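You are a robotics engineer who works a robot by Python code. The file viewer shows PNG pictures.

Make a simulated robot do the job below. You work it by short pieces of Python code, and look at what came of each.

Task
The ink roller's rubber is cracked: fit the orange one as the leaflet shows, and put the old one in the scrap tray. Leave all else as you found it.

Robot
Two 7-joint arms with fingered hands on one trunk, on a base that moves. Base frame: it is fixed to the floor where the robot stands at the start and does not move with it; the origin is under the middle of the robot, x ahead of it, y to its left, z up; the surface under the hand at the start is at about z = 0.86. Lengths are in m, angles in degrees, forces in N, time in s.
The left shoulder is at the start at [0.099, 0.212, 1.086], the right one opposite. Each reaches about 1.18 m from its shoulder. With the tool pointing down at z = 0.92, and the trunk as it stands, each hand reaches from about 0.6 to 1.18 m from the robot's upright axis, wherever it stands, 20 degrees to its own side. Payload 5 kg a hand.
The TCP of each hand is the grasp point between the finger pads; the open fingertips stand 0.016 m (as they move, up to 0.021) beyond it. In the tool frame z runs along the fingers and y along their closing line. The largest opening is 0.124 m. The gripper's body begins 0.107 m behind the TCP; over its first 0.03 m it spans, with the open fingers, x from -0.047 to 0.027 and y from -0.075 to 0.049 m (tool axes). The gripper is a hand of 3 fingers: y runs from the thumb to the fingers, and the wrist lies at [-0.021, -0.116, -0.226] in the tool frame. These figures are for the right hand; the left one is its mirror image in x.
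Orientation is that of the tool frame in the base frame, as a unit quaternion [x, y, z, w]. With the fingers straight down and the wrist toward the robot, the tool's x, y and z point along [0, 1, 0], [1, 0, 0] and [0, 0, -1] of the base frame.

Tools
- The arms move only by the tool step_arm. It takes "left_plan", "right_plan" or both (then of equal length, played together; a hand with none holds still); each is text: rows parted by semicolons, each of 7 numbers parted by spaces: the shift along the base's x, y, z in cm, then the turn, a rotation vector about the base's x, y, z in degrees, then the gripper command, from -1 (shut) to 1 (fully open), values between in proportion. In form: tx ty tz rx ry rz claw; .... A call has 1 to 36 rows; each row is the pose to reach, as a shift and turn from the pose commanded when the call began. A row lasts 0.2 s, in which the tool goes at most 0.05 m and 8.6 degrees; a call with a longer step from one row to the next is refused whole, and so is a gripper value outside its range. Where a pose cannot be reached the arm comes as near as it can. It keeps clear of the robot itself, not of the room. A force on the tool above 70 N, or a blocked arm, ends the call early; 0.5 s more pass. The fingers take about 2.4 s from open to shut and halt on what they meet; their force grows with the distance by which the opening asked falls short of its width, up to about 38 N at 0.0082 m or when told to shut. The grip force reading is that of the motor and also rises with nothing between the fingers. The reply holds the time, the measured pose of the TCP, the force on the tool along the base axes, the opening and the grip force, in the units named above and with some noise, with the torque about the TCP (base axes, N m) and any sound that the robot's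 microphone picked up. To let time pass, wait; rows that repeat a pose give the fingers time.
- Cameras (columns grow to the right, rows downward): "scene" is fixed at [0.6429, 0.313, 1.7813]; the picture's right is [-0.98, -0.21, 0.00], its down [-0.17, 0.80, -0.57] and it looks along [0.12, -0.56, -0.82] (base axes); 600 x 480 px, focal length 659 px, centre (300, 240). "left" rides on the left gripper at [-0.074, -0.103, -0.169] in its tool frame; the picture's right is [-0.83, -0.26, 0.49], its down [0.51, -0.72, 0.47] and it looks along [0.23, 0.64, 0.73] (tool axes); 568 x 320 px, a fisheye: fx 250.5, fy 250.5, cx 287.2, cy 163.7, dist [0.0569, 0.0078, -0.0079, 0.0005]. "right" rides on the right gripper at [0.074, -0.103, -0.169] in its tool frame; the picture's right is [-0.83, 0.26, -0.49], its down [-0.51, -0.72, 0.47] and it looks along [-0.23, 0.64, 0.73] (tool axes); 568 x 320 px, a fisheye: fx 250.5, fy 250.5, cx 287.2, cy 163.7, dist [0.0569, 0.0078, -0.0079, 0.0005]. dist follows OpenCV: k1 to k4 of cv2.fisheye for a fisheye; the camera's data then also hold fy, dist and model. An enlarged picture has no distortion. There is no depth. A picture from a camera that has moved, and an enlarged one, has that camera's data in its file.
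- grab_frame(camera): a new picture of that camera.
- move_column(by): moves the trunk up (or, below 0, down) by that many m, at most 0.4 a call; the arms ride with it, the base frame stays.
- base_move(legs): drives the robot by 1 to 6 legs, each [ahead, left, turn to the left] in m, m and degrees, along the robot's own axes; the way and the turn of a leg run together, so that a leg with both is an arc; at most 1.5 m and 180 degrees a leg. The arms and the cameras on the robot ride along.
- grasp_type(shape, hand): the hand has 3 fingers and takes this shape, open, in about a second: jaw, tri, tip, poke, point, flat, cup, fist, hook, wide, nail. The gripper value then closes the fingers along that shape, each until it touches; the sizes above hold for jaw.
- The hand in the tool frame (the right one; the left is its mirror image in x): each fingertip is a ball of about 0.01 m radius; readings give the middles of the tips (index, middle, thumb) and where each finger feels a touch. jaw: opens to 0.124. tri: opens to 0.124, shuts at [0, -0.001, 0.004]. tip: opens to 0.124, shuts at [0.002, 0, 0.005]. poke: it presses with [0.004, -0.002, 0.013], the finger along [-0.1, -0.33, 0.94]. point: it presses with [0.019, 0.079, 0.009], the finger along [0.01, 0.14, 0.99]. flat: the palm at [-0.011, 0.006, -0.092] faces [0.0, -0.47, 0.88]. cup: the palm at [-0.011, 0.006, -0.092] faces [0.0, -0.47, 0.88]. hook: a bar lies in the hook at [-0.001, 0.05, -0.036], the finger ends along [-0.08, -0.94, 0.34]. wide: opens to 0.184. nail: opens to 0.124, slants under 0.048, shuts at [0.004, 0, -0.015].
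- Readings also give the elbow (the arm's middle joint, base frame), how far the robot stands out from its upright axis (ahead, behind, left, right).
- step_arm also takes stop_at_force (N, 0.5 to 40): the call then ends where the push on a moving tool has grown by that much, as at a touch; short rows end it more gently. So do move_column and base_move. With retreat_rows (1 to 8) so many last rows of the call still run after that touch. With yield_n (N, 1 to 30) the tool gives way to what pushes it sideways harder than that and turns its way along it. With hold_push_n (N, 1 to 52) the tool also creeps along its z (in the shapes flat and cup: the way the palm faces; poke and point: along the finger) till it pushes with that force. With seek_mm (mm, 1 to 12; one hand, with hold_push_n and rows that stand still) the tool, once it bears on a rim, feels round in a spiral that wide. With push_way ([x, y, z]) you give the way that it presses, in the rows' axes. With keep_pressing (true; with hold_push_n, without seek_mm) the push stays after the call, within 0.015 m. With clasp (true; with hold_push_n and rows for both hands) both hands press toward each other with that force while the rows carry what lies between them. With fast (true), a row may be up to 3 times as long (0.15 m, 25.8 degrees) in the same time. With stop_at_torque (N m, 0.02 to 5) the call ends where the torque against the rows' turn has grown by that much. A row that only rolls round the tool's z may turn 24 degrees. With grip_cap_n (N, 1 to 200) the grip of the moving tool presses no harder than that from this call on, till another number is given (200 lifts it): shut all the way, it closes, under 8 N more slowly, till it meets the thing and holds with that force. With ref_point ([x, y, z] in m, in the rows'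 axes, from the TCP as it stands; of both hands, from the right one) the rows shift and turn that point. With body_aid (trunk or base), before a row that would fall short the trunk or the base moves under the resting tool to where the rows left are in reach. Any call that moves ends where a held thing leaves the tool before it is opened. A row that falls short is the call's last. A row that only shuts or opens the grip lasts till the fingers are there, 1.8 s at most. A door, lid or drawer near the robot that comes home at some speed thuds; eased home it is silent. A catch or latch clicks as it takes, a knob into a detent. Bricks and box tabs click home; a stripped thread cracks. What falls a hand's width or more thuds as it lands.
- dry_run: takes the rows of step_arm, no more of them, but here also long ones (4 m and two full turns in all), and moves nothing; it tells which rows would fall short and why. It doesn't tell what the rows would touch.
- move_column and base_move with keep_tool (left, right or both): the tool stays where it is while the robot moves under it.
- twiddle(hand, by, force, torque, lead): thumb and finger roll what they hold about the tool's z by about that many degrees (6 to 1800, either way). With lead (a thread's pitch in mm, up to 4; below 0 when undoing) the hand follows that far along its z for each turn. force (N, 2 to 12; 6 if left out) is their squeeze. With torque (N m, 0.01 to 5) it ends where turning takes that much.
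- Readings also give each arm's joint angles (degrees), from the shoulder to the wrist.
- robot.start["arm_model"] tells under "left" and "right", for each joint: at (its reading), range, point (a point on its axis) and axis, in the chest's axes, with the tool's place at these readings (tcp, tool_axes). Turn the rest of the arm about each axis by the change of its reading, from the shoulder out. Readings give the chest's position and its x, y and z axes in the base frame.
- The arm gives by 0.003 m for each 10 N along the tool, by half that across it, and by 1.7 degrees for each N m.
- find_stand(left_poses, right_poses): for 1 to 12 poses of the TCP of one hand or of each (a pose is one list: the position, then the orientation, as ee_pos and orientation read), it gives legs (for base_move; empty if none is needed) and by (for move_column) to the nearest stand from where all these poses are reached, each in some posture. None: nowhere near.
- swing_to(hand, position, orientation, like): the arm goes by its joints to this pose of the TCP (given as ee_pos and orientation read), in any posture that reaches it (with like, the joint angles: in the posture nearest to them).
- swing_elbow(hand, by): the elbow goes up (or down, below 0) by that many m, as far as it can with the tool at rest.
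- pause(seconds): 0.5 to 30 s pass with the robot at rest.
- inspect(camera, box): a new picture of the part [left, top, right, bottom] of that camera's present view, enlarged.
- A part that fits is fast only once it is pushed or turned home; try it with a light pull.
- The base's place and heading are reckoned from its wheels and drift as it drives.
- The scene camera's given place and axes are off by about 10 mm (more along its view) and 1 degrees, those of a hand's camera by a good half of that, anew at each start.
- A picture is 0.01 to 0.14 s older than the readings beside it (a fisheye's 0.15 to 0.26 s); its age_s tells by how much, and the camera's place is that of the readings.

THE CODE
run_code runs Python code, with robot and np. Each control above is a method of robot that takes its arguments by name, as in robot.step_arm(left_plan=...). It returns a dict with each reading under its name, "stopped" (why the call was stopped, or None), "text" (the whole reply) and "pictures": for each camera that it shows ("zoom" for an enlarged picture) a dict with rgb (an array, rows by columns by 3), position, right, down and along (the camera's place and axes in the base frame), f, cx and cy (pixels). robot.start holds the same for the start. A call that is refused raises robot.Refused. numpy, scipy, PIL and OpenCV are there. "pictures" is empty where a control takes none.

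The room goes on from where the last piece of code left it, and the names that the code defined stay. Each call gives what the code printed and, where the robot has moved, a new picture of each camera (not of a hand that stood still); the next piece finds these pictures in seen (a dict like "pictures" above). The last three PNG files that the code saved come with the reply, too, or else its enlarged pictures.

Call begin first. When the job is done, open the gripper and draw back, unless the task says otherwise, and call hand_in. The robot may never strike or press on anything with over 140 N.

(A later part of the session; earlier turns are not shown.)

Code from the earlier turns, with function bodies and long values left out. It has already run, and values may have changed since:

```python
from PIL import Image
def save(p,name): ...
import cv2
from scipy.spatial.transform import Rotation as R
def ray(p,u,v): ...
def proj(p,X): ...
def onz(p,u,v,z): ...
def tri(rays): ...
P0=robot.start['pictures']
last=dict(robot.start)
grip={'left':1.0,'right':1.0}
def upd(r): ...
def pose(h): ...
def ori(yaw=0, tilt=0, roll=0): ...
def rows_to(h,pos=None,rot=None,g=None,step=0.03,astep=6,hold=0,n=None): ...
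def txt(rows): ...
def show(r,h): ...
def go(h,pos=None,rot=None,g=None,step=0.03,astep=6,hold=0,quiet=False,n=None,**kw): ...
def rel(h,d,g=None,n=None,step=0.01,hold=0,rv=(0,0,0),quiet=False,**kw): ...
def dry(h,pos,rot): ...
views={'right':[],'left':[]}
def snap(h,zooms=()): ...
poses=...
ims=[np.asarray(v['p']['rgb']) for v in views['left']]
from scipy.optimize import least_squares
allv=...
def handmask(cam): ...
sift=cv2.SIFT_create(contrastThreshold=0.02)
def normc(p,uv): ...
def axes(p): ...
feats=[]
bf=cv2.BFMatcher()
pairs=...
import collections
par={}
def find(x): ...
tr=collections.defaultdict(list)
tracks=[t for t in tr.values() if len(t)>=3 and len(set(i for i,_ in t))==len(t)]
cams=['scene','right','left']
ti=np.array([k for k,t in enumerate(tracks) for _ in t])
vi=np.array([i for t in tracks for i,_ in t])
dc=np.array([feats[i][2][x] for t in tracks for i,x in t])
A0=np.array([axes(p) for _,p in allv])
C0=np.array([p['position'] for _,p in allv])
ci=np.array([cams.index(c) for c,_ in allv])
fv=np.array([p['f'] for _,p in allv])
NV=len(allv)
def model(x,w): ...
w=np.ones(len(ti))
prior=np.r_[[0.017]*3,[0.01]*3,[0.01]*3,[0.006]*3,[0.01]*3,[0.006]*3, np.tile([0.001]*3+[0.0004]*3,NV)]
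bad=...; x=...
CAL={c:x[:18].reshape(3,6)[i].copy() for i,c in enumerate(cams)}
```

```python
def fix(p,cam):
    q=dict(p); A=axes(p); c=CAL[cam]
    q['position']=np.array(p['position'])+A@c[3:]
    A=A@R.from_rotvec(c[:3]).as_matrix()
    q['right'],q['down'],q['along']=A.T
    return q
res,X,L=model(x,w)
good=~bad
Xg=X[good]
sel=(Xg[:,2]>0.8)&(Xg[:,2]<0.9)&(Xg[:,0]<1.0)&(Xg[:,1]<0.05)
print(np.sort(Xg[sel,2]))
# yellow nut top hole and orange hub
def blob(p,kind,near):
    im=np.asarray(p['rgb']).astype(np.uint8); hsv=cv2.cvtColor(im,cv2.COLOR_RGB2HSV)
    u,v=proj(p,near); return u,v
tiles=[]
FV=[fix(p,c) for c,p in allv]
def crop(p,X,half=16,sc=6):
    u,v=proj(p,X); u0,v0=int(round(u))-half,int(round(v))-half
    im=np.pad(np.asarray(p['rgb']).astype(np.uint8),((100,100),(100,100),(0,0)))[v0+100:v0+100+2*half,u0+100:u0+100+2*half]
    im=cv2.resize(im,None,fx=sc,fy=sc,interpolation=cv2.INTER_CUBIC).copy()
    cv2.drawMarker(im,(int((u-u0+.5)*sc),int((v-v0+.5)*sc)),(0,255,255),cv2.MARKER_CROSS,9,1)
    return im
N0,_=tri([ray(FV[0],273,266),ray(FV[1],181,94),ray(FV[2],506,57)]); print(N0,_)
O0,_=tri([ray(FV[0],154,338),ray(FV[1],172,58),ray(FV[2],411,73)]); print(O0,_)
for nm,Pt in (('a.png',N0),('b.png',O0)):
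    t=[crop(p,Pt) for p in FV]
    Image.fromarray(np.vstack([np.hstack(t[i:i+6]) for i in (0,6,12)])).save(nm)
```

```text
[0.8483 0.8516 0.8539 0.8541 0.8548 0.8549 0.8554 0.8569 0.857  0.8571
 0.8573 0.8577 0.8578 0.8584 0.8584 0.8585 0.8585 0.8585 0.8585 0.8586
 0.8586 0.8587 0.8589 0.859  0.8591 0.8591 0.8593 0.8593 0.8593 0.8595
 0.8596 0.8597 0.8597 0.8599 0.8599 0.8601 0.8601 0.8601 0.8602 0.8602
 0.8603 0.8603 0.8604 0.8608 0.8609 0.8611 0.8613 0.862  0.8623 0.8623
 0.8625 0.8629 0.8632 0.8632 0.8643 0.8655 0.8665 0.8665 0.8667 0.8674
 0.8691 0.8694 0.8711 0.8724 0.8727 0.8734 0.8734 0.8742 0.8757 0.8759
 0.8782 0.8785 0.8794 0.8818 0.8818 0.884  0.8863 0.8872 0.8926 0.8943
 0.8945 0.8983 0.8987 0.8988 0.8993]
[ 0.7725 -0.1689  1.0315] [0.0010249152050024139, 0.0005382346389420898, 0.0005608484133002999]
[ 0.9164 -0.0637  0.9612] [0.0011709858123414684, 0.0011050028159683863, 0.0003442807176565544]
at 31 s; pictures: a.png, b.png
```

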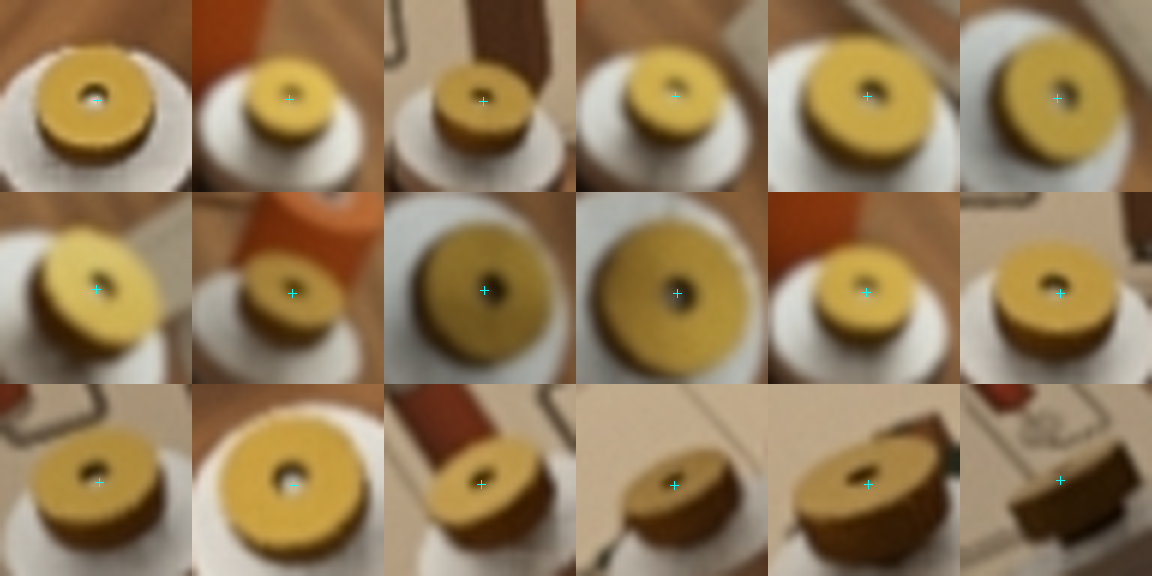

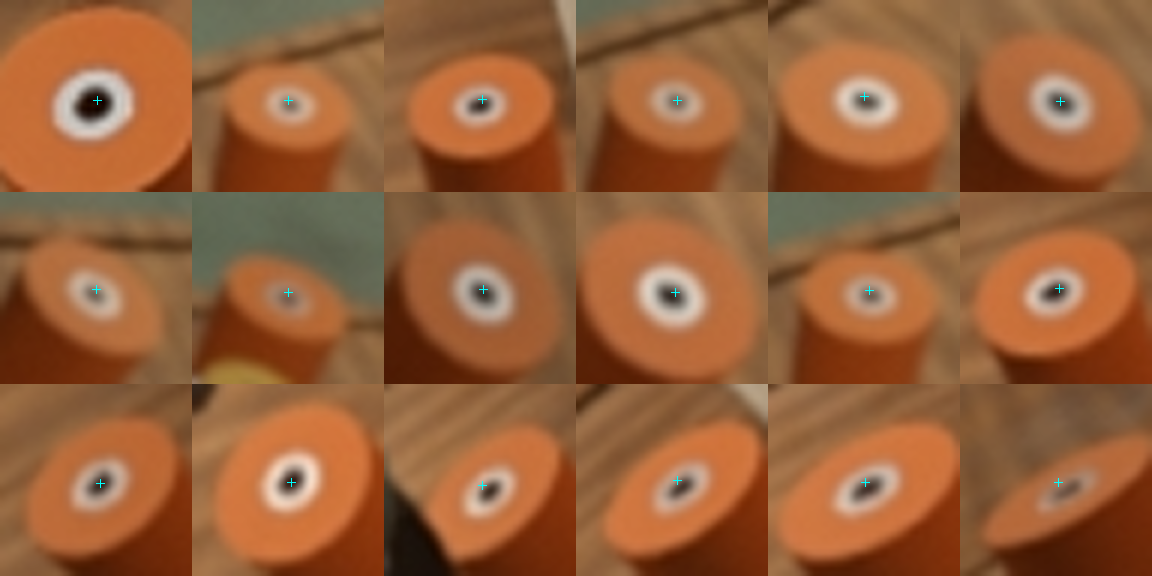

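```python
def projN(p,X):
    d=np.asarray(X,float).reshape(-1,3)-np.array(p['position'])
    c=d@np.c_[p['right'],p['down'],p['along']]
    xy=c[:,:2]/c[:,2:]
    if p.get('model'):
        K=np.array([[p['f'],0,p['cx']],[0,p['fy'],p['cy']],[0,0,1.]])
        return cv2.fisheye.distortPoints(xy[None].copy(),K,np.array(p['dist'],float))[0]
    return xy*p['f']+[p['cx'],p['cy']]
def zoom(cam,X,rad):
    p=fix(robot.grab_frame(camera=cam)['pictures'][cam],cam)
    X=np.array(X,float); pts=[X+rad*np.array(d) for d in np.r_[np.eye(3),-np.eye(3)]]
    uv=projN(p,pts); c=projN(p,[X])[0]; h=max(np.abs(uv-c).max(),20)
    H,W=p['rgb'].shape[:2]
    box=[int(max(0,c[0]-h)),int(max(0,c[1]-h)),int(min(W,c[0]+h)),int(min(H,c[1]+h))]
    return fix(robot.inspect(camera=cam,box=box)['pictures']['zoom'],cam)
def rect(p,X,half,mode='side',npx=720,tick=0.005,marks=(),hv=None):
    X=np.array(X,float)
    if mode=='side':
        n=X-np.array(p['position']); n[2]=0; n/=np.linalg.norm(n)
        ex=np.array([n[1],-n[0],0]); ey=np.array([0,0,-1.])
    else: ex=np.array([0,-1.,0]); ey=np.array([-1.,0,0])
    s=(np.arange(npx)+.5)/npx*2*half-half
    G=X+s[None,:,None]*ex+s[:,None,None]*ey
    uv=projN(p,G).reshape(npx,npx,2).astype(np.float32)
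    im=cv2.remap(np.asarray(p['rgb']).astype(np.uint8),uv[...,0],uv[...,1],cv2.INTER_CUBIC)
    sc=npx/2/half
    k=int(half/tick)
    for i in range(-k,k+1):
        a=int(npx/2+i*tick*sc); Ln=12 if i%2==0 else 6
        cv2.line(im,(a,0),(a,Ln),(0,255,255),1); cv2.line(im,(0,a),(Ln,a),(0,255,255),1)
        cv2.line(im,(a,npx//2-2),(a,npx//2+2),(0,255,255),1); cv2.line(im,(npx//2-2,a),(npx//2+2,a),(0,255,255),1)
        if i%2==0:
            cv2.putText(im,'%.3f'%(X[2]-i*tick if mode=='side' else X[0]-i*tick),(14,a+4),0,0.38,(0,255,255),1)
            cv2.putText(im,('%d'%round(i*tick*1000)) if mode=='side' else '%d'%round((X[1]-i*tick)*1000),(a-10,24),0,0.35,(0,255,255),1)
    if mode=='side': print('ex',ex,'cam',np.array(p['position']),'px/mm',round(sc/1000,3))
    return im
def bright(im,g=0.7): return (255*(im/255.)**g).astype(np.uint8)
def sv(im,name): Image.fromarray(im).save(name)
AX=np.array([0.7731,-0.1690])
z=zoom('left',[*AX,0.96],0.09); sv(bright(rect(z,[*AX,0.96],0.09)),'a.png')
z=zoom('left',[*AX,1.02],0.035); sv(bright(rect(z,[*AX,1.02],0.03)),'b.png')
z=zoom('scene',[*AX,1.032],0.04); sv(rect(z,[*AX,1.032],0.03,'top'),'c.png')
```

```text
ex [-0.7835 -0.6214  0.    ] cam [0.5699 0.0873 1.0721] px/mm 4.0
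ex [-0.7835 -0.6214  0.    ] cam [0.5699 0.0873 1.0721] px/mm 12.0
at 31 s; pictures: a.png, b.png, c.png
```

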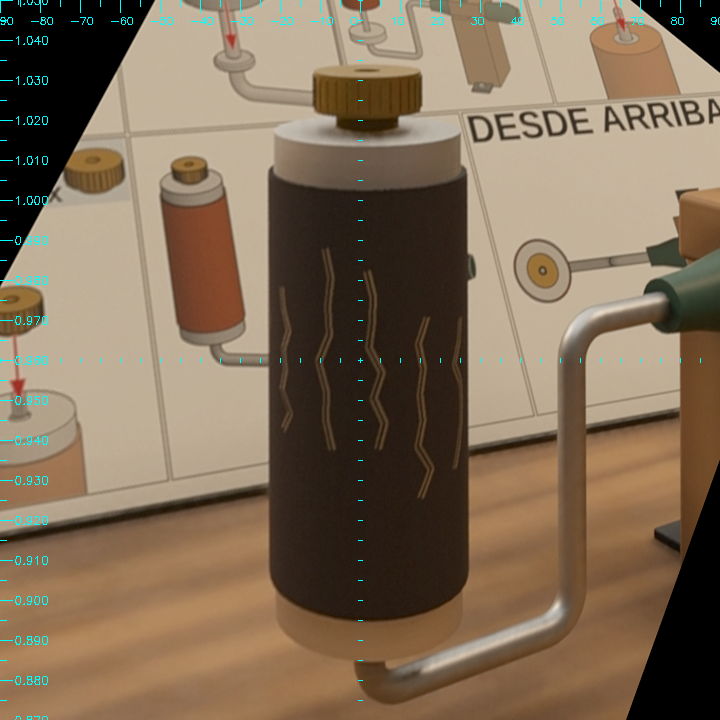

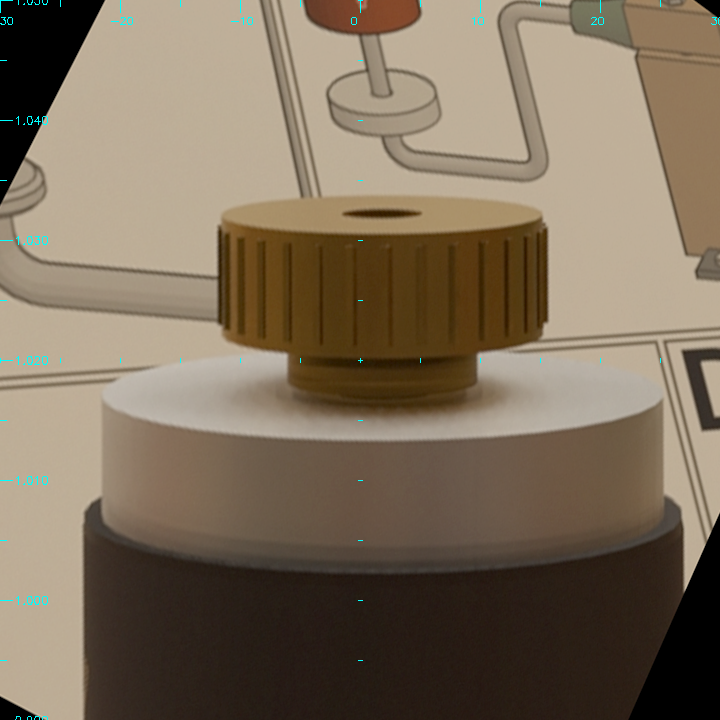

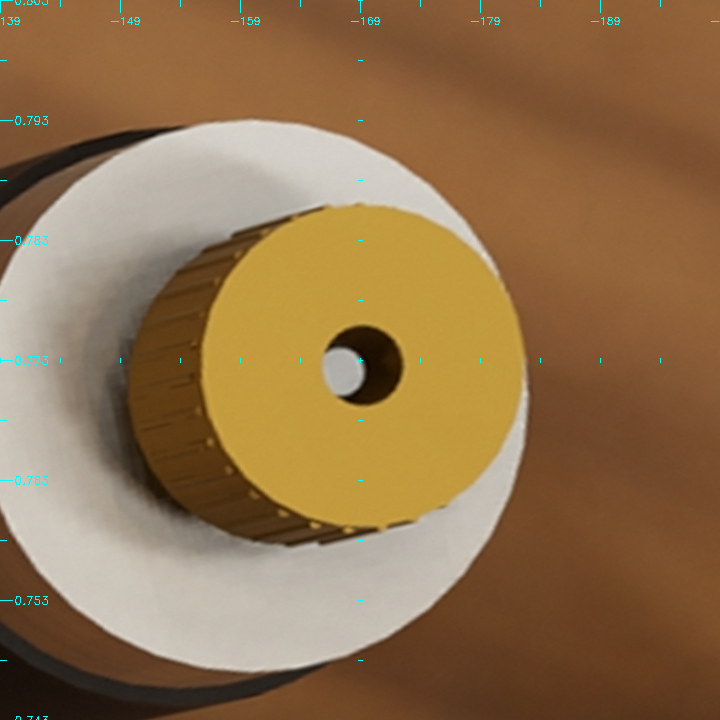

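```python
AX=np.array([0.7725,-0.1693])
r=upd(robot.grasp_type(shape='tip',hand='right')); print(r['text'])
YAW=10
go('right',[*AX,1.10],ori(YAW),g=1.0)
r=rel('right',[0,0,0],g=-0.3,hold=3); print(r['right_fingertips'], r['right_gripper_width'])
def tips(h):
    p,q=pose(h); return p+q.apply(np.array(last[h+'_fingertips']))
print(tips('right')); print(r['text'])
```

```text
t: 31.8
left_ee_pos: [0.7801, 0.0597, 1.0485]
left_orientation: [0.784, 0.454, 0.211, 0.368]
left_contact_force: [-0.1, 0.3, 0.8]
left_moment: [0.02, -0.03, 0.01]
left_gripper_width: 0.1238
left_grasp_force: 0.0
left_shape: jaw
left_fingertips: [[-0.0094, 0.0711, 0.0042], [0.0166, 0.072, 0.005], [0.0003, -0.0718, 0.0017]]
left_joint angles: [101.1, 54.0, -58.6, 126.6, 19.1, -42.5, 60.7]
left_elbow: [0.3838, 0.5836, 0.9769]
right_ee_pos: [0.6199, -0.3613, 1.1707]
right_orientation: [0.708, 0.707, 0.001, 0.002]
right_contact_force: [-0.1, -0.6, -0.8]
right_moment: [0.02, 0.0, -0.02]
right_gripper_width: 0.1163
right_grasp_force: 0.1
right_shape: tip
right_fingertips: [[0.0, 0.0713, 0.0029], [-0.0127, -0.0043, -0.0549], [0.0003, -0.0721, 0.0024]]
right_joint angles: [121.5, 67.7, -40.4, 118.0, -98.5, 105.7, -137.3]
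right_elbow: [0.3036, -0.6472, 1.1033]
trunk travel left (down, up): [-0.279, 0.285]
robot x, y, heading: [0.0019, 0.0021, 0.1]
stands out: [0.847, 0.297, 0.669, 0.739]
chest position: [0.0825, -0.0002, 1.1018]
chest axes: [[0.8092, 0.0, -0.5875], [0.0, 1.0, 0.0], [0.5875, 0.0, 0.8092]]
t 34.0 right pos [ 0.774  -0.1698  1.0994] rel [ 9.8  0.2 -0.1] F [-0.8, -0.1, -0.2] M [-0.01, -0.03, 0.03] w 0.1163 gf 0.0 stop None
t 36.5 right pos [ 0.7737 -0.17    1.0994] rel [ 9.7 -0.1 -0.1] F [0.3, -0.3, -0.4] M [-0.01, 0.03, 0.03] w 0.0436 gf 0.1 stop None
[[0.0011, 0.0311, 0.0054], [-0.0123, -0.0044, -0.0566], [0.0006, -0.0333, 0.0028]] 0.0436
[[ 0.8042 -0.1637  1.094 ]
 [ 0.7713 -0.1828  1.156 ]
 [ 0.7408 -0.175   1.0966]]
t: 36.5
left_ee_pos: [0.78, 0.0596, 1.0486]
left_orientation: [0.784, 0.454, 0.211, 0.368]
left_contact_force: [-0.8, 0.5, 0.8]
left_mean force: [0.0, 0.03, 0.06]
left_moment: [-0.03, 0.01, -0.01]
left_gripper_width: 0.1238
left_grasp_force: 0.0
left_shape: jaw
left_fingertips: [[-0.0094, 0.0711, 0.0042], [0.0166, 0.072, 0.005], [0.0003, -0.0718, 0.0017]]
left_joint angles: [101.1, 54.0, -58.6, 126.7, 19.1, -42.5, 60.7]
left_elbow: [0.3838, 0.5836, 0.9769]
right_ee_pos: [0.7737, -0.17, 1.0994]
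right_orientation: [0.645, 0.764, 0.0, 0.001]
right_contact_force: [0.3, -0.3, -0.4]
right_mean force: [0.14, -0.04, -0.04]
right_moment: [-0.01, 0.03, 0.03]
right_gripper_width: 0.0436
right_grasp_force: 0.1
right_shape: tip
right_fingertips: [[0.0011, 0.0311, 0.0054], [-0.0123, -0.0044, -0.0566], [0.0006, -0.0333, 0.0028]]
right_joint angles: [120.1, 43.2, -51.7, 106.0, -113.5, 98.5, -137.8]
right_elbow: [0.4683, -0.5194, 1.0709]
right joints allow a turn about the tool's z of: [240.0, -30.0]
trunk travel left (down, up): [-0.279, 0.285]
robot x, y, heading: [0.0019, 0.0021, 0.1]
stands out: [0.847, 0.297, 0.669, 0.614]
chest position: [0.0825, -0.0002, 1.1018]
chest axes: [[0.8092, 0.0, -0.5876], [0.0, 1.0, 0.0], [0.5876, 0.0, 0.8092]]
at 36 s; pictures: scene, right
```

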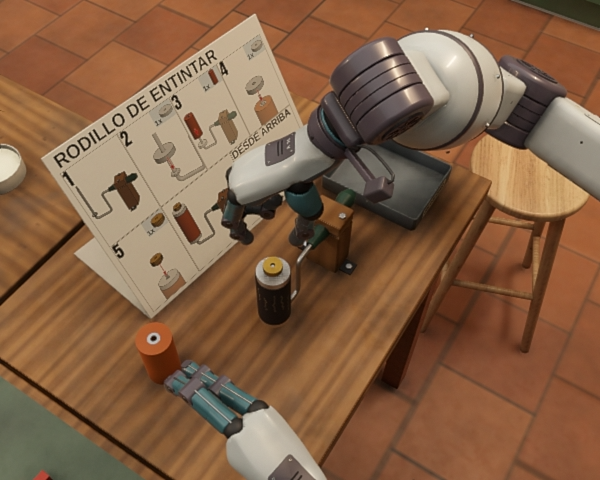

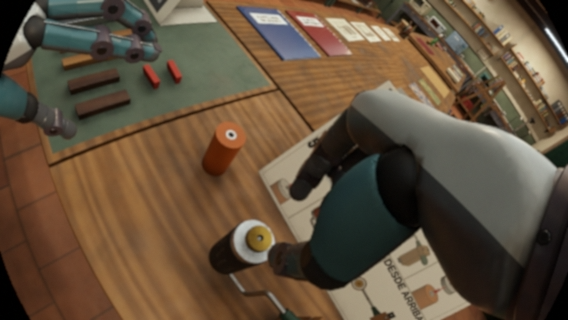

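```python
def settle(h,pos,rot,tol=0.0004,it=3,quiet=False):
    for i in range(it):
        upd(robot.pause(seconds=0.5))
        p,q=pose(h)
        if np.linalg.norm(p-pos)<tol and (rot*q.inv()).magnitude()<np.radians(0.3): break
        go(h,pos,rot,quiet=True,n=2,hold=1)
    if not quiet: show({},h)
def mark(p,pts,rad=None):
    im=np.asarray(p['rgb']).astype(np.uint8).copy()
    for X in pts:
        u,v=projN(p,[X])[0]
        cv2.drawMarker(im,(int(round(u)),int(round(v))),(0,255,255),cv2.MARKER_CROSS,9,1)
        if rad:
            rr=rad*p['f']/((np.array(X)-p['position'])@np.array(p['along']))
            cv2.circle(im,(int(round(u)),int(round(v))),int(rr),(0,255,255),1)
    q=dict(p); q['rgb']=im; return q
Q=ori(YAW)
tgt=np.array([*AX,1.052])-Q.apply([0.001,-0.0007,0])
go('right',tgt,Q,step=0.015); settle('right',tgt,Q)
T=tips('right')[[0,2]]; print(T,T.mean(0))
z=zoom('left',[*AX,1.04],0.055); sv(bright(rect(mark(z,T,0.01),[*AX,1.04],0.05)),'a.png')
z=zoom('scene',[*AX,1.04],0.055); sv(bright(mark(z,T,0.01)['rgb']),'b.png')
z=zoom('right',[*AX,1.04],0.05); sv(bright(mark(z,list(T)+[[*AX,1.032]],0.01)['rgb']),'c.png')
```

```text
t 37.8 right pos [ 0.7742 -0.1699  1.0506] rel [10.4 -0.2 -0. ] F [0.2, 0.4, -0.4] M [0.01, -0.03, 0.01] w 0.0438 gf 0.1 stop None
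t 42.4 right pos [ 0.7727 -0.1694  1.0529] rel [9.8 0.1 0.1] F [0.3, 0.3, -0.8] M [0.01, 0.01, 0.02] w 0.0438 gf 0.1 stop None
[[ 0.8031 -0.163   1.0475]
 [ 0.7398 -0.1745  1.0501]] [ 0.7715 -0.1687  1.0488]
ex [-0.7843 -0.6204  0.    ] cam [0.5697 0.0872 1.0723] px/mm 7.2
at 42 s; pictures: scene, right, a.png, b.png, c.png
```

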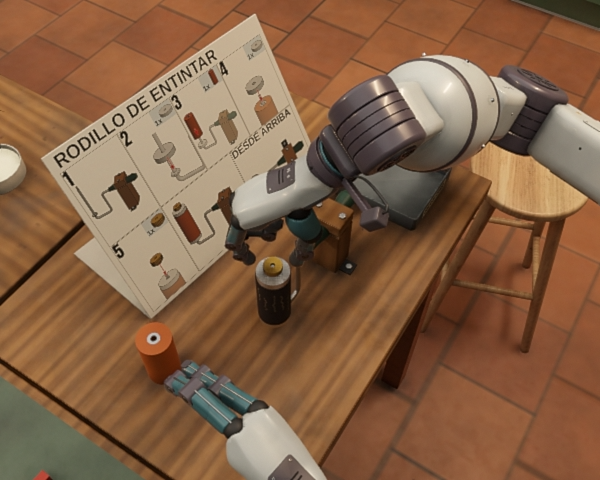

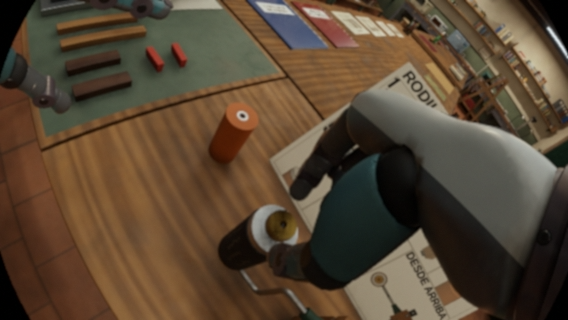

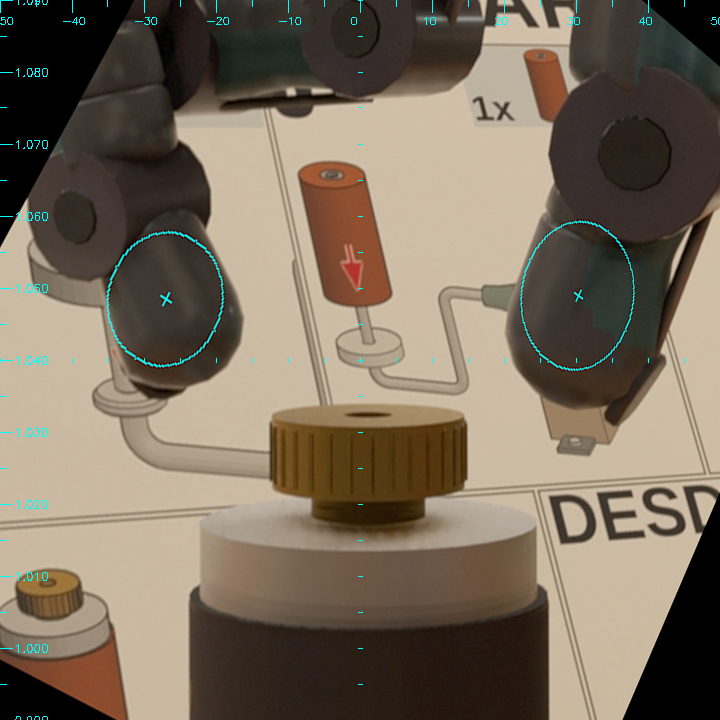

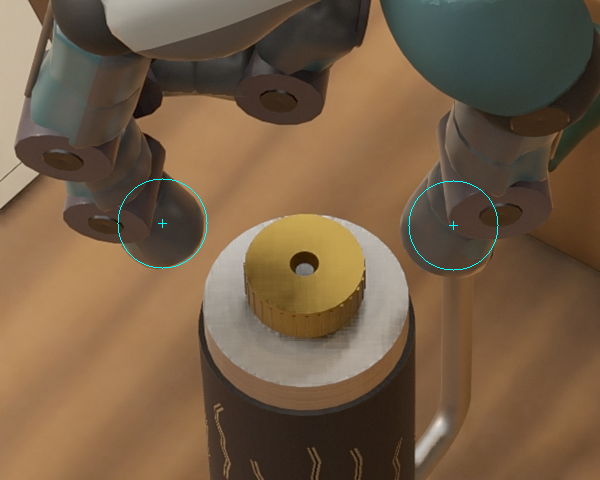

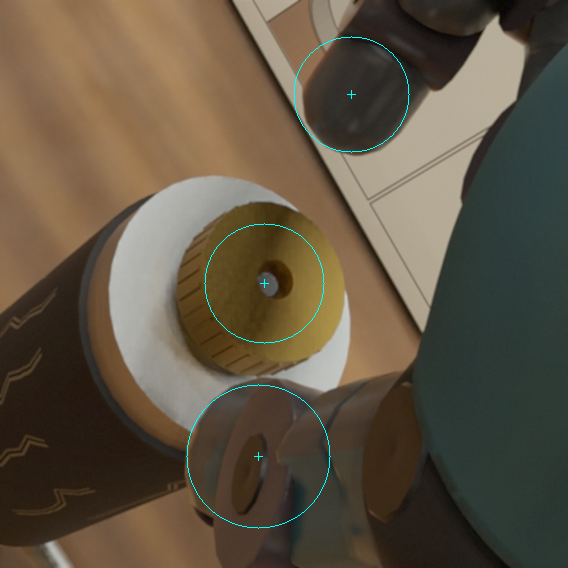

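```python
def g_of(w): return -0.3+(w-0.0437)/0.0437*0.7
r=rel('right',[0.0003,-0.0008,0],g=g_of(0.033),hold=2); print(r['right_fingertips'])
r=rel('right',[0,0,-0.022],step=0.002,stop_at_force=2); print(r['text'])
T=tips('right')[[0,2]]; print(T,T.mean(0))
z=zoom('left',[*AX,1.03],0.045); sv(bright(rect(mark(z,T),[*AX,1.03],0.04)),'a.png')
z=zoom('scene',[*AX,1.03],0.045); sv(bright(mark(z,T,0.01)['rgb']),'b.png')
z=zoom('right',[*AX,1.03],0.04); sv(bright(mark(z,list(T)+[[*AX,1.032]])['rgb']),'c.png')
```

```text
t 43.8 right pos [ 0.7742 -0.1717  1.0521] rel [9.8 0.  0. ] F [0.3, 0.4, 0.6] M [-0.02, 0.0, 0.01] w 0.0316 gf 0.1 stop None
[[0.0009, 0.0252, 0.0056], [-0.0123, -0.0044, -0.0566], [0.0002, -0.0269, 0.0027]]
t 46.6 right pos [ 0.7744 -0.1719  1.0316] rel [9.8 0.  0. ] F [-0.8, 0.3, 1.3] M [0.0, 0.05, 0.02] w 0.034 gf 0.1 stop stopped in row 11 (right hand): the force on the tool changed by as much as was asked; the commanded pose now lies on the row's line, as far along as the tool got
t: 46.6
left_ee_pos: [0.78, 0.0596, 1.0486]
left_orientation: [0.783, 0.456, 0.211, 0.366]
left_contact_force: [0.9, -0.9, -0.5]
left_moment: [0.01, 0.0, -0.02]
left_gripper_width: 0.1238
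left_grasp_force: 0.1
left_shape: jaw
left_fingertips: [[-0.0094, 0.0711, 0.0042], [0.0166, 0.072, 0.005], [0.0003, -0.0718, 0.0017]]
left_joint angles: [101.1, 54.0, -58.6, 126.7, 19.1, -42.5, 60.7]
left_elbow: [0.3838, 0.5836, 0.9769]
right_ee_pos: [0.7744, -0.1719, 1.0316]
right_orientation: [0.644, 0.765, 0.0, 0.0]
right_contact_force: [-0.8, 0.3, 1.3]
right_moment: [0.0, 0.05, 0.02]
right_gripper_width: 0.034
right_grasp_force: 0.1
right_shape: tip
right_fingertips: [[0.0008, 0.026, 0.0046], [-0.0123, -0.0044, -0.0566], [0.0004, -0.0282, 0.0036]]
right_touch: [[0.0024, 0.0218, 0.0129], -, [-0.0007, -0.0231, 0.0119]]
right_joint angles: [114.5, 45.7, -53.3, 109.7, -116.6, 93.9, -136.5]
right_elbow: [0.4511, -0.5315, 1.0401]
right joints allow a turn about the tool's z of: [320.0, -30.0]
trunk travel left (down, up): [-0.279, 0.285]
robot x, y, heading: [0.0019, 0.0021, 0.1]
stands out: [0.847, 0.297, 0.669, 0.629]
chest position: [0.0825, -0.0002, 1.1018]
chest axes: [[0.8092, 0.0, -0.5875], [0.0, 1.0, 0.0], [0.5875, 0.0, 0.8092]]
stopped in row 11 (right hand): the force on the tool changed by as much as was asked; the commanded pose now lies on the row's line, as far along as the tool got
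[[ 0.7999 -0.1667  1.027 ]
 [ 0.7465 -0.1763  1.028 ]] [ 0.7732 -0.1715  1.0275]
ex [-0.7843 -0.6204  0.    ] cam [0.5697 0.0872 1.0723] px/mm 9.0
at 47 s; pictures: scene, right, a.png, b.png, c.png
```

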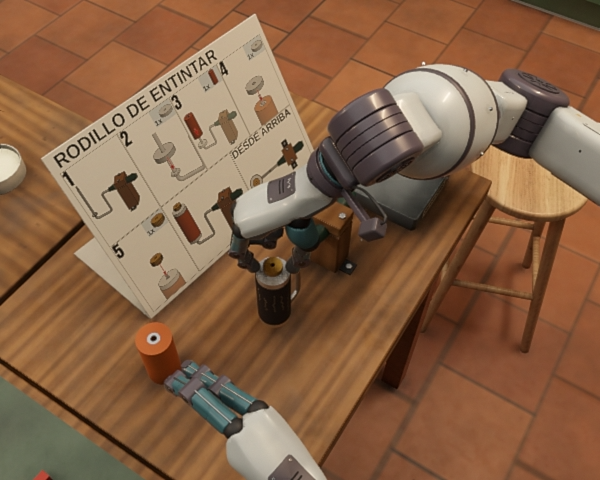

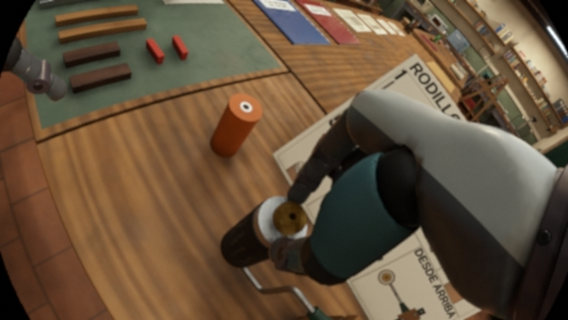

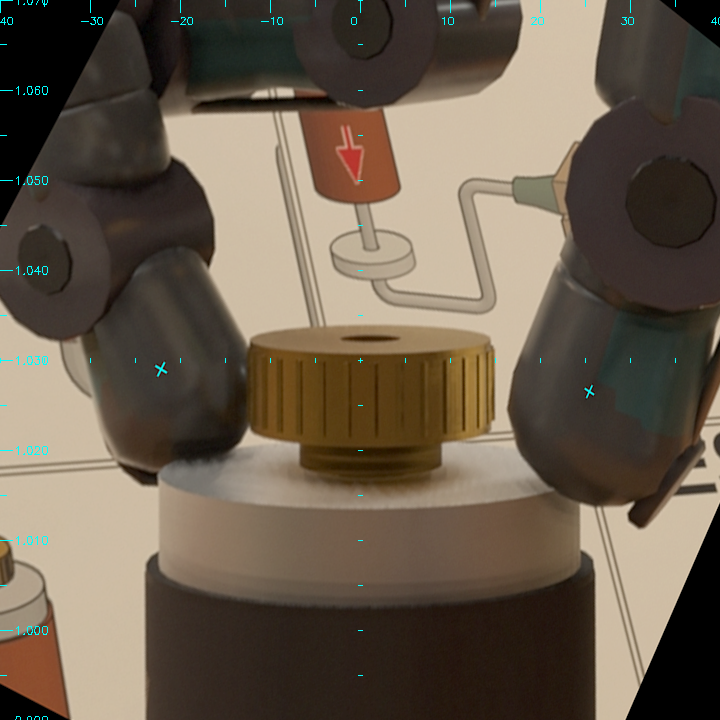

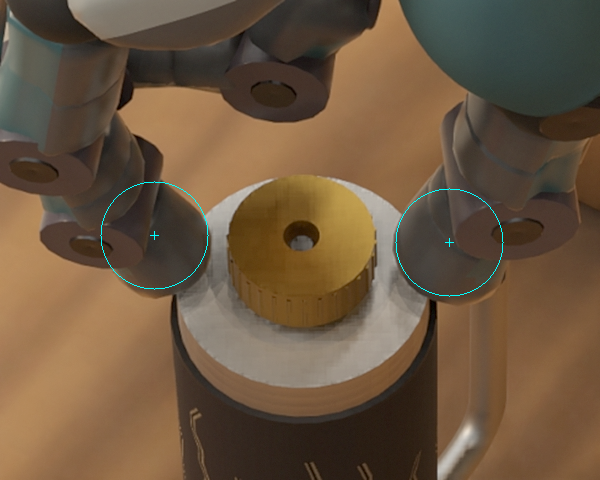

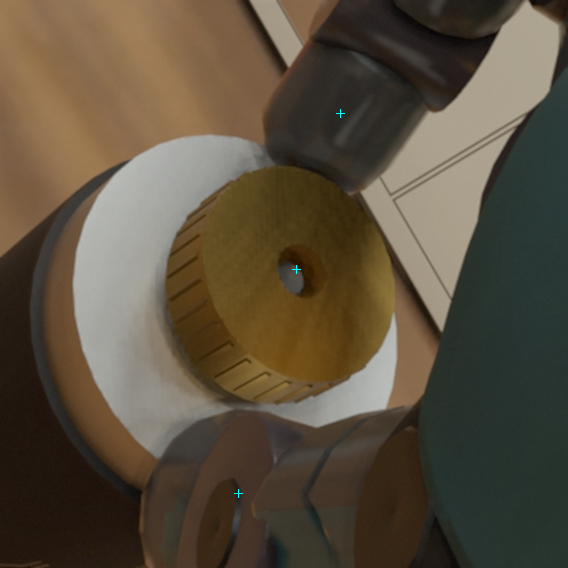

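```python
r=rel('right',[-0.0003,0.0017,0.0022],hold=3)
r=upd(robot.pause(seconds=0.5)); show(r,'right')
r=rel('right',[0,0,0],g=-1,hold=2,grip_cap_n=6); print(r['right_fingertips'],r.get('right_touch'),r.get('right_mean force'))
T=tips('right')[[0,2]]; print(T,T.mean(0))
z=zoom('left',[*AX,1.03],0.045); sv(bright(rect(mark(z,T),[*AX,1.03],0.04)),'a.png')
z=zoom('scene',[*AX,1.03],0.045); sv(bright(mark(z,T,0.01)['rgb']),'b.png')
z=zoom('right',[*AX,1.03],0.04); sv(bright(mark(z,list(T)+[[*AX,1.032]])['rgb']),'c.png')
```

```text
t 47.5 right pos [ 0.7729 -0.1705  1.0343] rel [9.8 0.  0. ] F [0.5, 0.7, 0.4] M [0.03, 0.01, -0.01] w 0.034 gf 0.0 stop None
t 48.0 right pos [ 0.7729 -0.1704  1.0344] rel [9.8 0.  0. ] F [0.7, 0.0, 0.4] M [0.01, -0.01, -0.01] w 0.034 gf 0.2 stop None
t 49.6 right pos [ 0.7728 -0.1706  1.0342] rel [ 9.7 -0.2 -0. ] F [-0.5, -0.1, 0.4] M [0.03, 0.0, -0.03] w 0.0231 gf 5.8 stop None
[[0.0023, 0.0205, 0.0052], [-0.0135, -0.0052, -0.0644], [0.0005, -0.0216, 0.0025]] [[0.0028, 0.0142, 0.0069], None, [-0.0011, -0.0138, 0.0033]] [0.14, -0.15, -0.03]
[[ 0.7926 -0.1649  1.0291]
 [ 0.7514 -0.1738  1.0316]] [ 0.772  -0.1693  1.0303]
ex [-0.7842 -0.6205  0.    ] cam [0.5697 0.0871 1.0723] px/mm 9.0
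at 50 s; pictures: scene, right, a.png, b.png, c.png
```

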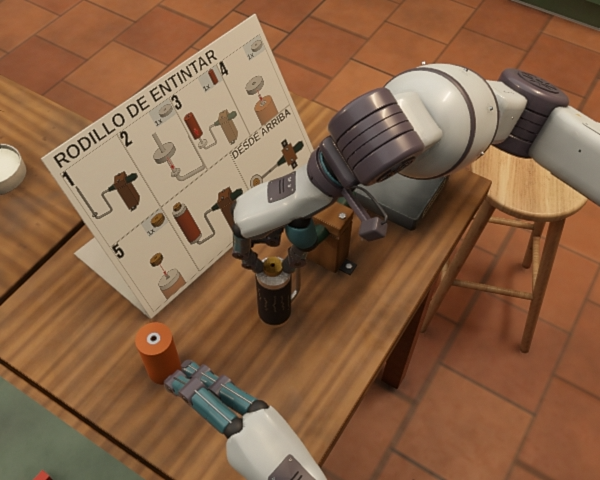

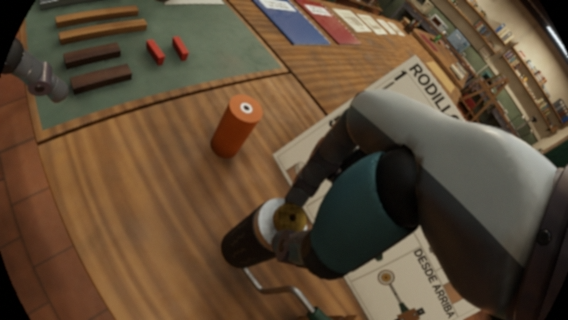

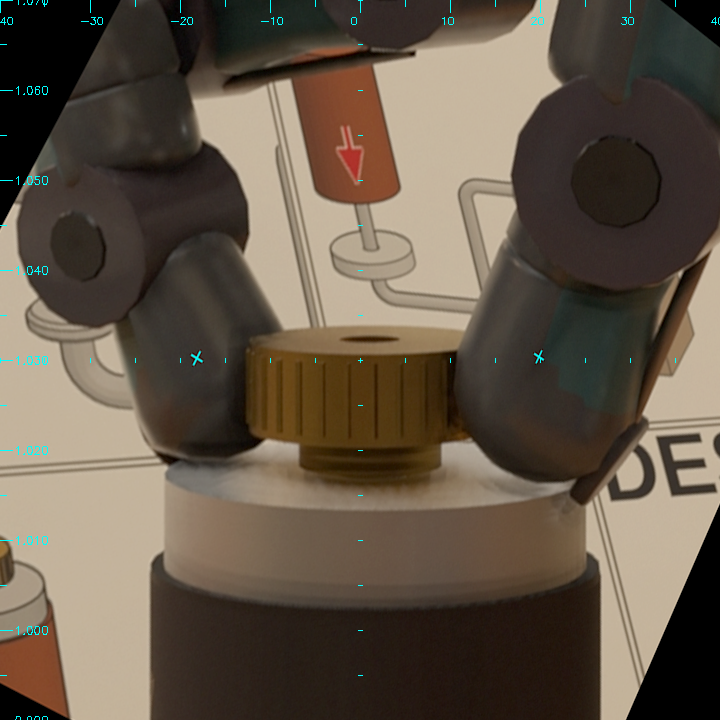

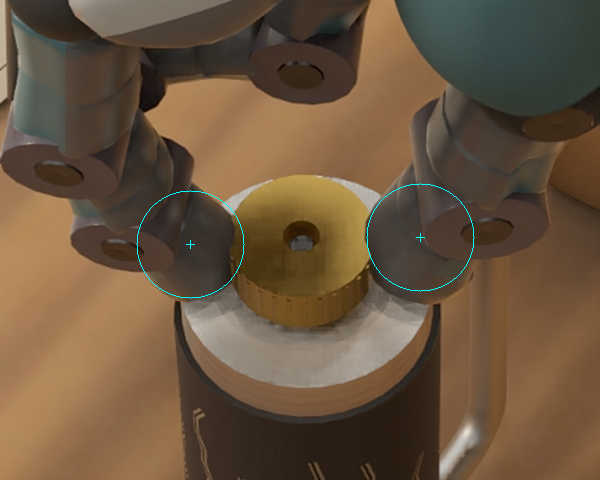

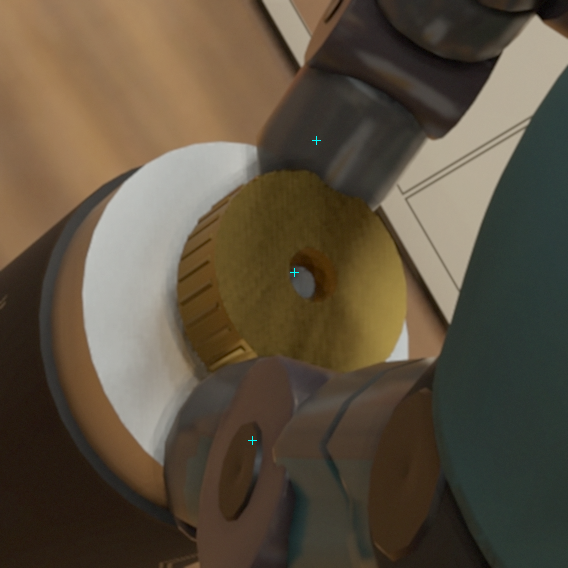

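```python
NUTPOSE=pose('right')
RB=[250,175,330,255]
def rz(box=RB): return fix(robot.inspect(camera='right',box=box)['pictures']['zoom'],'right')
REF_nut=rz()
r=upd(robot.twiddle(hand='right',by=-360,force=8,lead=-1.0)); print(r['text'])
T=tips('right')[[0,2]]; print(T,T.mean(0))
z=zoom('left',[*AX,1.03],0.045); sv(bright(rect(mark(z,T),[*AX,1.03],0.04)),'a.png')
z=zoom('scene',[*AX,1.03],0.045); sv(bright(mark(z,T,0.01)['rgb']),'b.png')
sv(np.hstack([bright(REF_nut['rgb']),bright(rz()['rgb'])]),'c.png')
```

```text
t: 116.2
left_ee_pos: [0.7799, 0.0595, 1.0487]
left_orientation: [0.784, 0.454, 0.21, 0.368]
left_contact_force: [0.5, -0.1, 0.0]
left_moment: [0.0, -0.01, 0.01]
left_gripper_width: 0.1238
left_grasp_force: 0.0
left_shape: jaw
left_fingertips: [[-0.0094, 0.0711, 0.0042], [0.0166, 0.072, 0.005], [0.0003, -0.0718, 0.0017]]
left_joint angles: [100.9, 54.0, -58.6, 126.6, 18.9, -42.4, 60.8]
left_elbow: [0.3836, 0.5828, 0.9781]
right_ee_pos: [0.759, -0.1594, 1.0453]
right_orientation: [0.385, 0.923, -0.011, 0.016]
right_contact_force: [-0.6, -0.2, 0.5]
right_moment: [0.02, -0.03, 0.01]
right_gripper_width: 0.0063
right_grasp_force: 8.3
right_shape: tip
right_fingertips: [[0.0036, 0.0097, 0.0042], [-0.0116, -0.0039, -0.0711], [0.0003, -0.0054, 0.0019]]
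right_joint angles: [141.1, 53.0, -87.5, 104.8, -84.7, 65.9, -171.2]
right_elbow: [0.401, -0.5719, 1.1782]
trunk travel left (down, up): [-0.28, 0.283]
robot x, y, heading: [0.0019, 0.0021, 0.1]
stands out: [0.847, 0.297, 0.669, 0.655]
chest position: [0.081, 0.0007, 1.1021]
chest axes: [[0.81, 0.0, -0.5865], [0.0, 1.0, 0.0], [0.5865, 0.0, 0.81]]
fingers rolled: -344.0
strokes: 9
stopped: the grip shut on nothing
[[ 0.7635 -0.1502  1.0409]
 [ 0.755  -0.163   1.0434]] [ 0.7592 -0.1566  1.0422]
ex [-0.7842 -0.6205  0.    ] cam [0.5696 0.0872 1.0724] px/mm 9.0
at 117 s; pictures: scene, right, a.png, b.png, c.png
```

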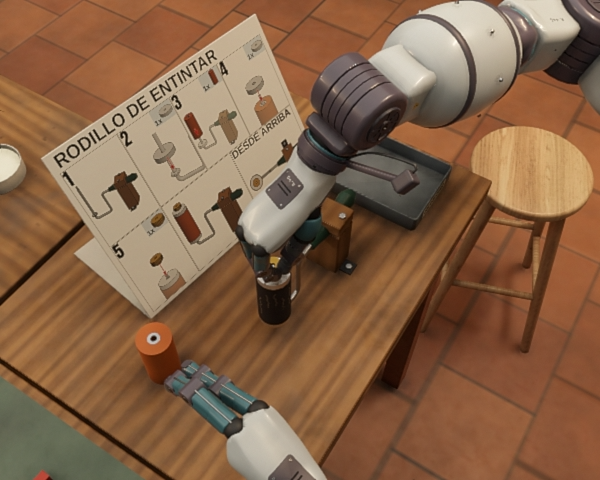

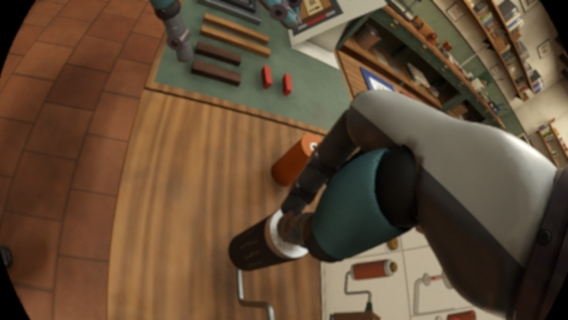

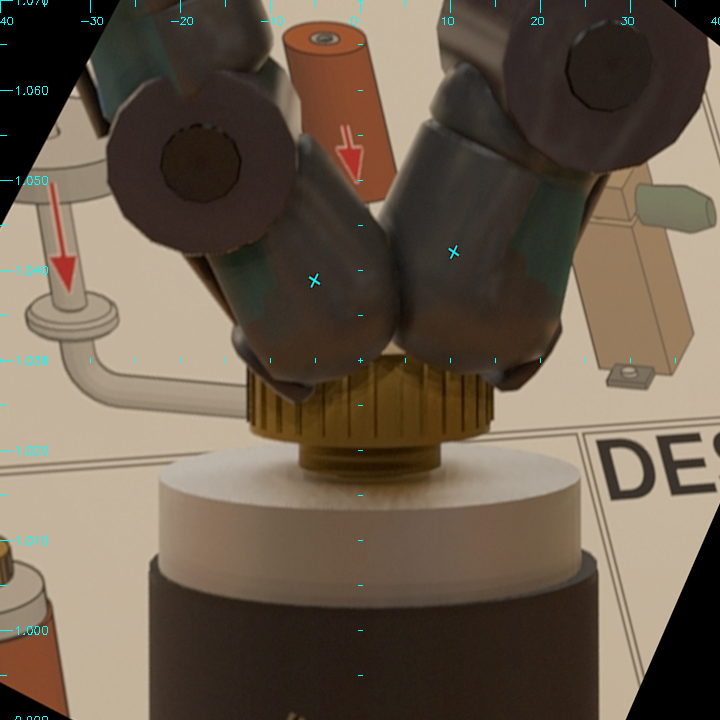

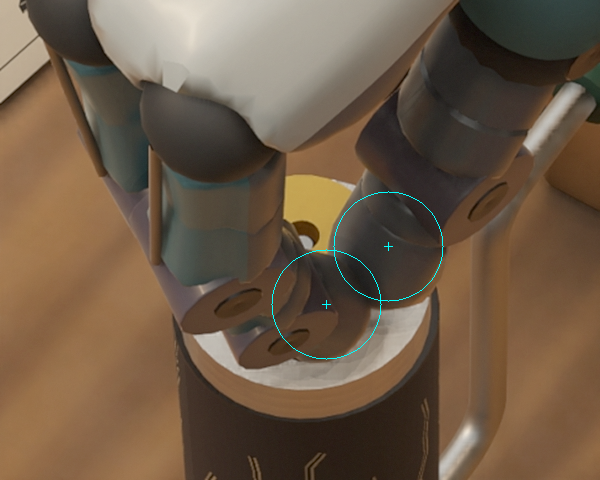

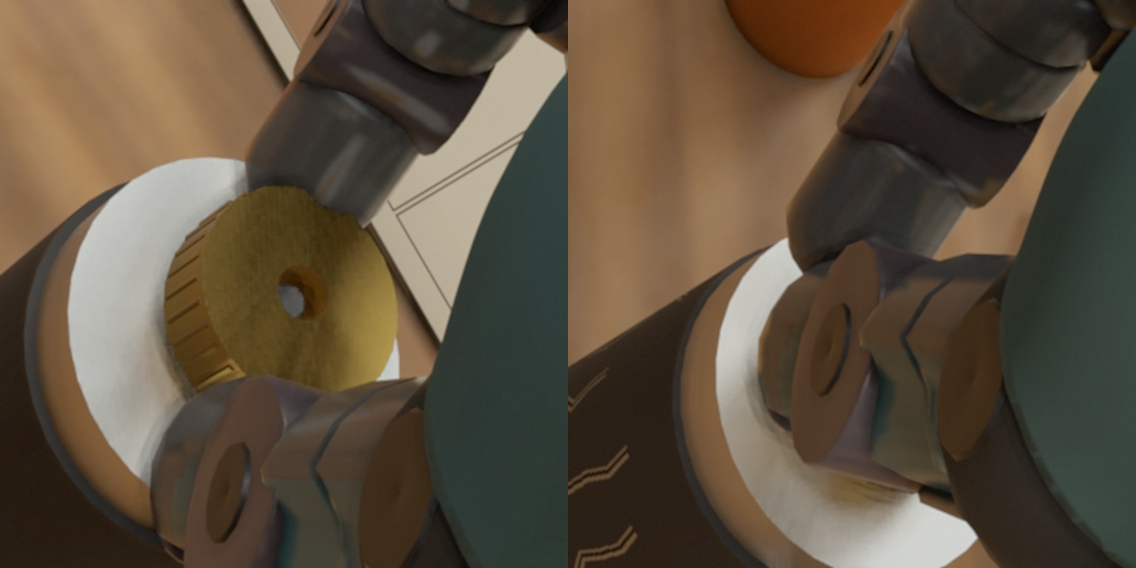

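```python
grip['right']=-1
rel('right',[0,0,0.04],g=-0.8)
go('right',[*AX,1.09],ori(0),g=0)
r=upd(robot.grasp_type(shape='tri',hand='right')); grip['right']=1
print(r['right_fingertips'])
for g in (-0.3,-0.5,-0.6):
    r=rel('right',[0,0,0],g=g,hold=1,grip_cap_n=200,quiet=True); print(g,r['right_gripper_width'],r['right_fingertips'])
print(r['text'])
for yaw in (30,-40,-70,-100,-130):
    print(yaw,dry('right',[*AX,1.036],ori(yaw))[:200])
z=zoom('left',[*AX,1.03],0.045); sv(bright(rect(z,[*AX,1.03],0.04)),'a.png')
z=zoom('scene',[*AX,1.03],0.045); sv(bright(z['rgb']),'b.png')
```

```text
t 117.8 right pos [ 0.761  -0.1588  1.0858] rel [44.7  0.5 -2.2] F [0.4, -0.1, -1.0] M [0.0, 0.02, 0.02] w 0.0121 gf 0.0 stop None
t 119.9 right pos [ 0.7728 -0.1701  1.0889] rel [-0.1  0.   0. ] F [-0.3, -0.3, -0.2] M [-0.02, -0.01, 0.01] w 0.0583 gf 0.1 stop None
[[0.0115, 0.0717, 0.0035], [-0.0132, 0.066, 0.0048], [0.0008, -0.0727, 0.0019]]
-0.3 0.0429 [[0.0111, 0.0308, 0.0047], [-0.0132, 0.0316, 0.0052], [-0.0007, -0.0325, 0.004]]
-0.5 0.0317 [[0.0121, 0.0249, 0.0045], [-0.0134, 0.025, 0.0038], [0.0001, -0.0263, 0.0033]]
-0.6 0.0232 [[0.012, 0.0215, 0.0051], [-0.0121, 0.0203, 0.0043], [0.0002, -0.0212, 0.0036]]
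t: 125.1
left_ee_pos: [0.78, 0.0596, 1.0486]
left_orientation: [0.784, 0.453, 0.21, 0.367]
left_contact_force: [-0.4, 0.5, -0.2]
left_mean force: [0.06, 0.18, 0.01]
left_moment: [0.0, -0.01, -0.01]
left_gripper_width: 0.1238
left_grasp_force: 0.1
left_shape: jaw
left_fingertips: [[-0.0094, 0.0711, 0.0042], [0.0166, 0.072, 0.005], [0.0003, -0.0718, 0.0017]]
left_joint angles: [100.3, 54.0, -58.7, 126.5, 18.4, -42.2, 61.0]
left_elbow: [0.3801, 0.5784, 0.9783]
right_ee_pos: [0.7728, -0.17, 1.0888]
right_orientation: [0.707, 0.707, -0.001, 0.001]
right_contact_force: [-0.6, -0.2, 0.0]
right_mean force: [0.16, -0.07, 0.02]
right_moment: [-0.01, 0.03, 0.01]
right_gripper_width: 0.0232
right_grasp_force: 0.0
right_shape: tri
right_fingertips: [[0.012, 0.0215, 0.0051], [-0.0121, 0.0203, 0.0043], [0.0002, -0.0212, 0.0036]]
right_joint angles: [148.7, 49.0, -92.0, 107.7, -102.7, 81.0, -120.2]
right_elbow: [0.411, -0.5491, 1.2275]
right joints allow a turn about the tool's z of: [230.0, -40.0]
trunk travel left (down, up): [-0.284, 0.279]
robot x, y, heading: [0.0019, 0.0021, 0.1]
stands out: [0.847, 0.296, 0.669, 0.629]
chest position: [0.0807, -0.0002, 1.1074]
chest axes: [[0.812, 0.0, -0.5836], [0.0, 1.0, 0.0], [0.5836, 0.0, 0.812]]
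30 every row is in reach
right fingertips at the last pose, as now bent (base frame): [[0.784, -0.147, 1.032], [0.796, -0.169, 1.033], [0.754, -0.179, 1.034]]
-40 every row is in reach
right fingertips at the last pose, as now bent (base frame): [[0.796, -0.172, 1.032], [0.78, -0.192, 1.033], [0.756, -0.155, 1.034]]
-70 every row is in reach
right fingertips at the last pose, as now bent (base frame): [[0.791, -0.184, 1.032], [0.768, -0.193, 1.033], [0.765, -0.149, 1.034]]
-100 every row is in reach
right fingertips at the last pose, as now bent (base frame): [[0.781, -0.192, 1.032], [0.756, -0.187, 1.033], [0.776, -0.148, 1.034]]
-130 every row is in reach
right fingertips at the last pose, as now bent (base frame): [[0.768, -0.193, 1.032], [0.749, -0.177, 1.033], [0.785, -0.153, 1.034]]
ex [-0.7843 -0.6204  0.    ] cam [0.5697 0.0872 1.0723] px/mm 9.0
at 125 s; pictures: scene, right, a.png, b.png
```

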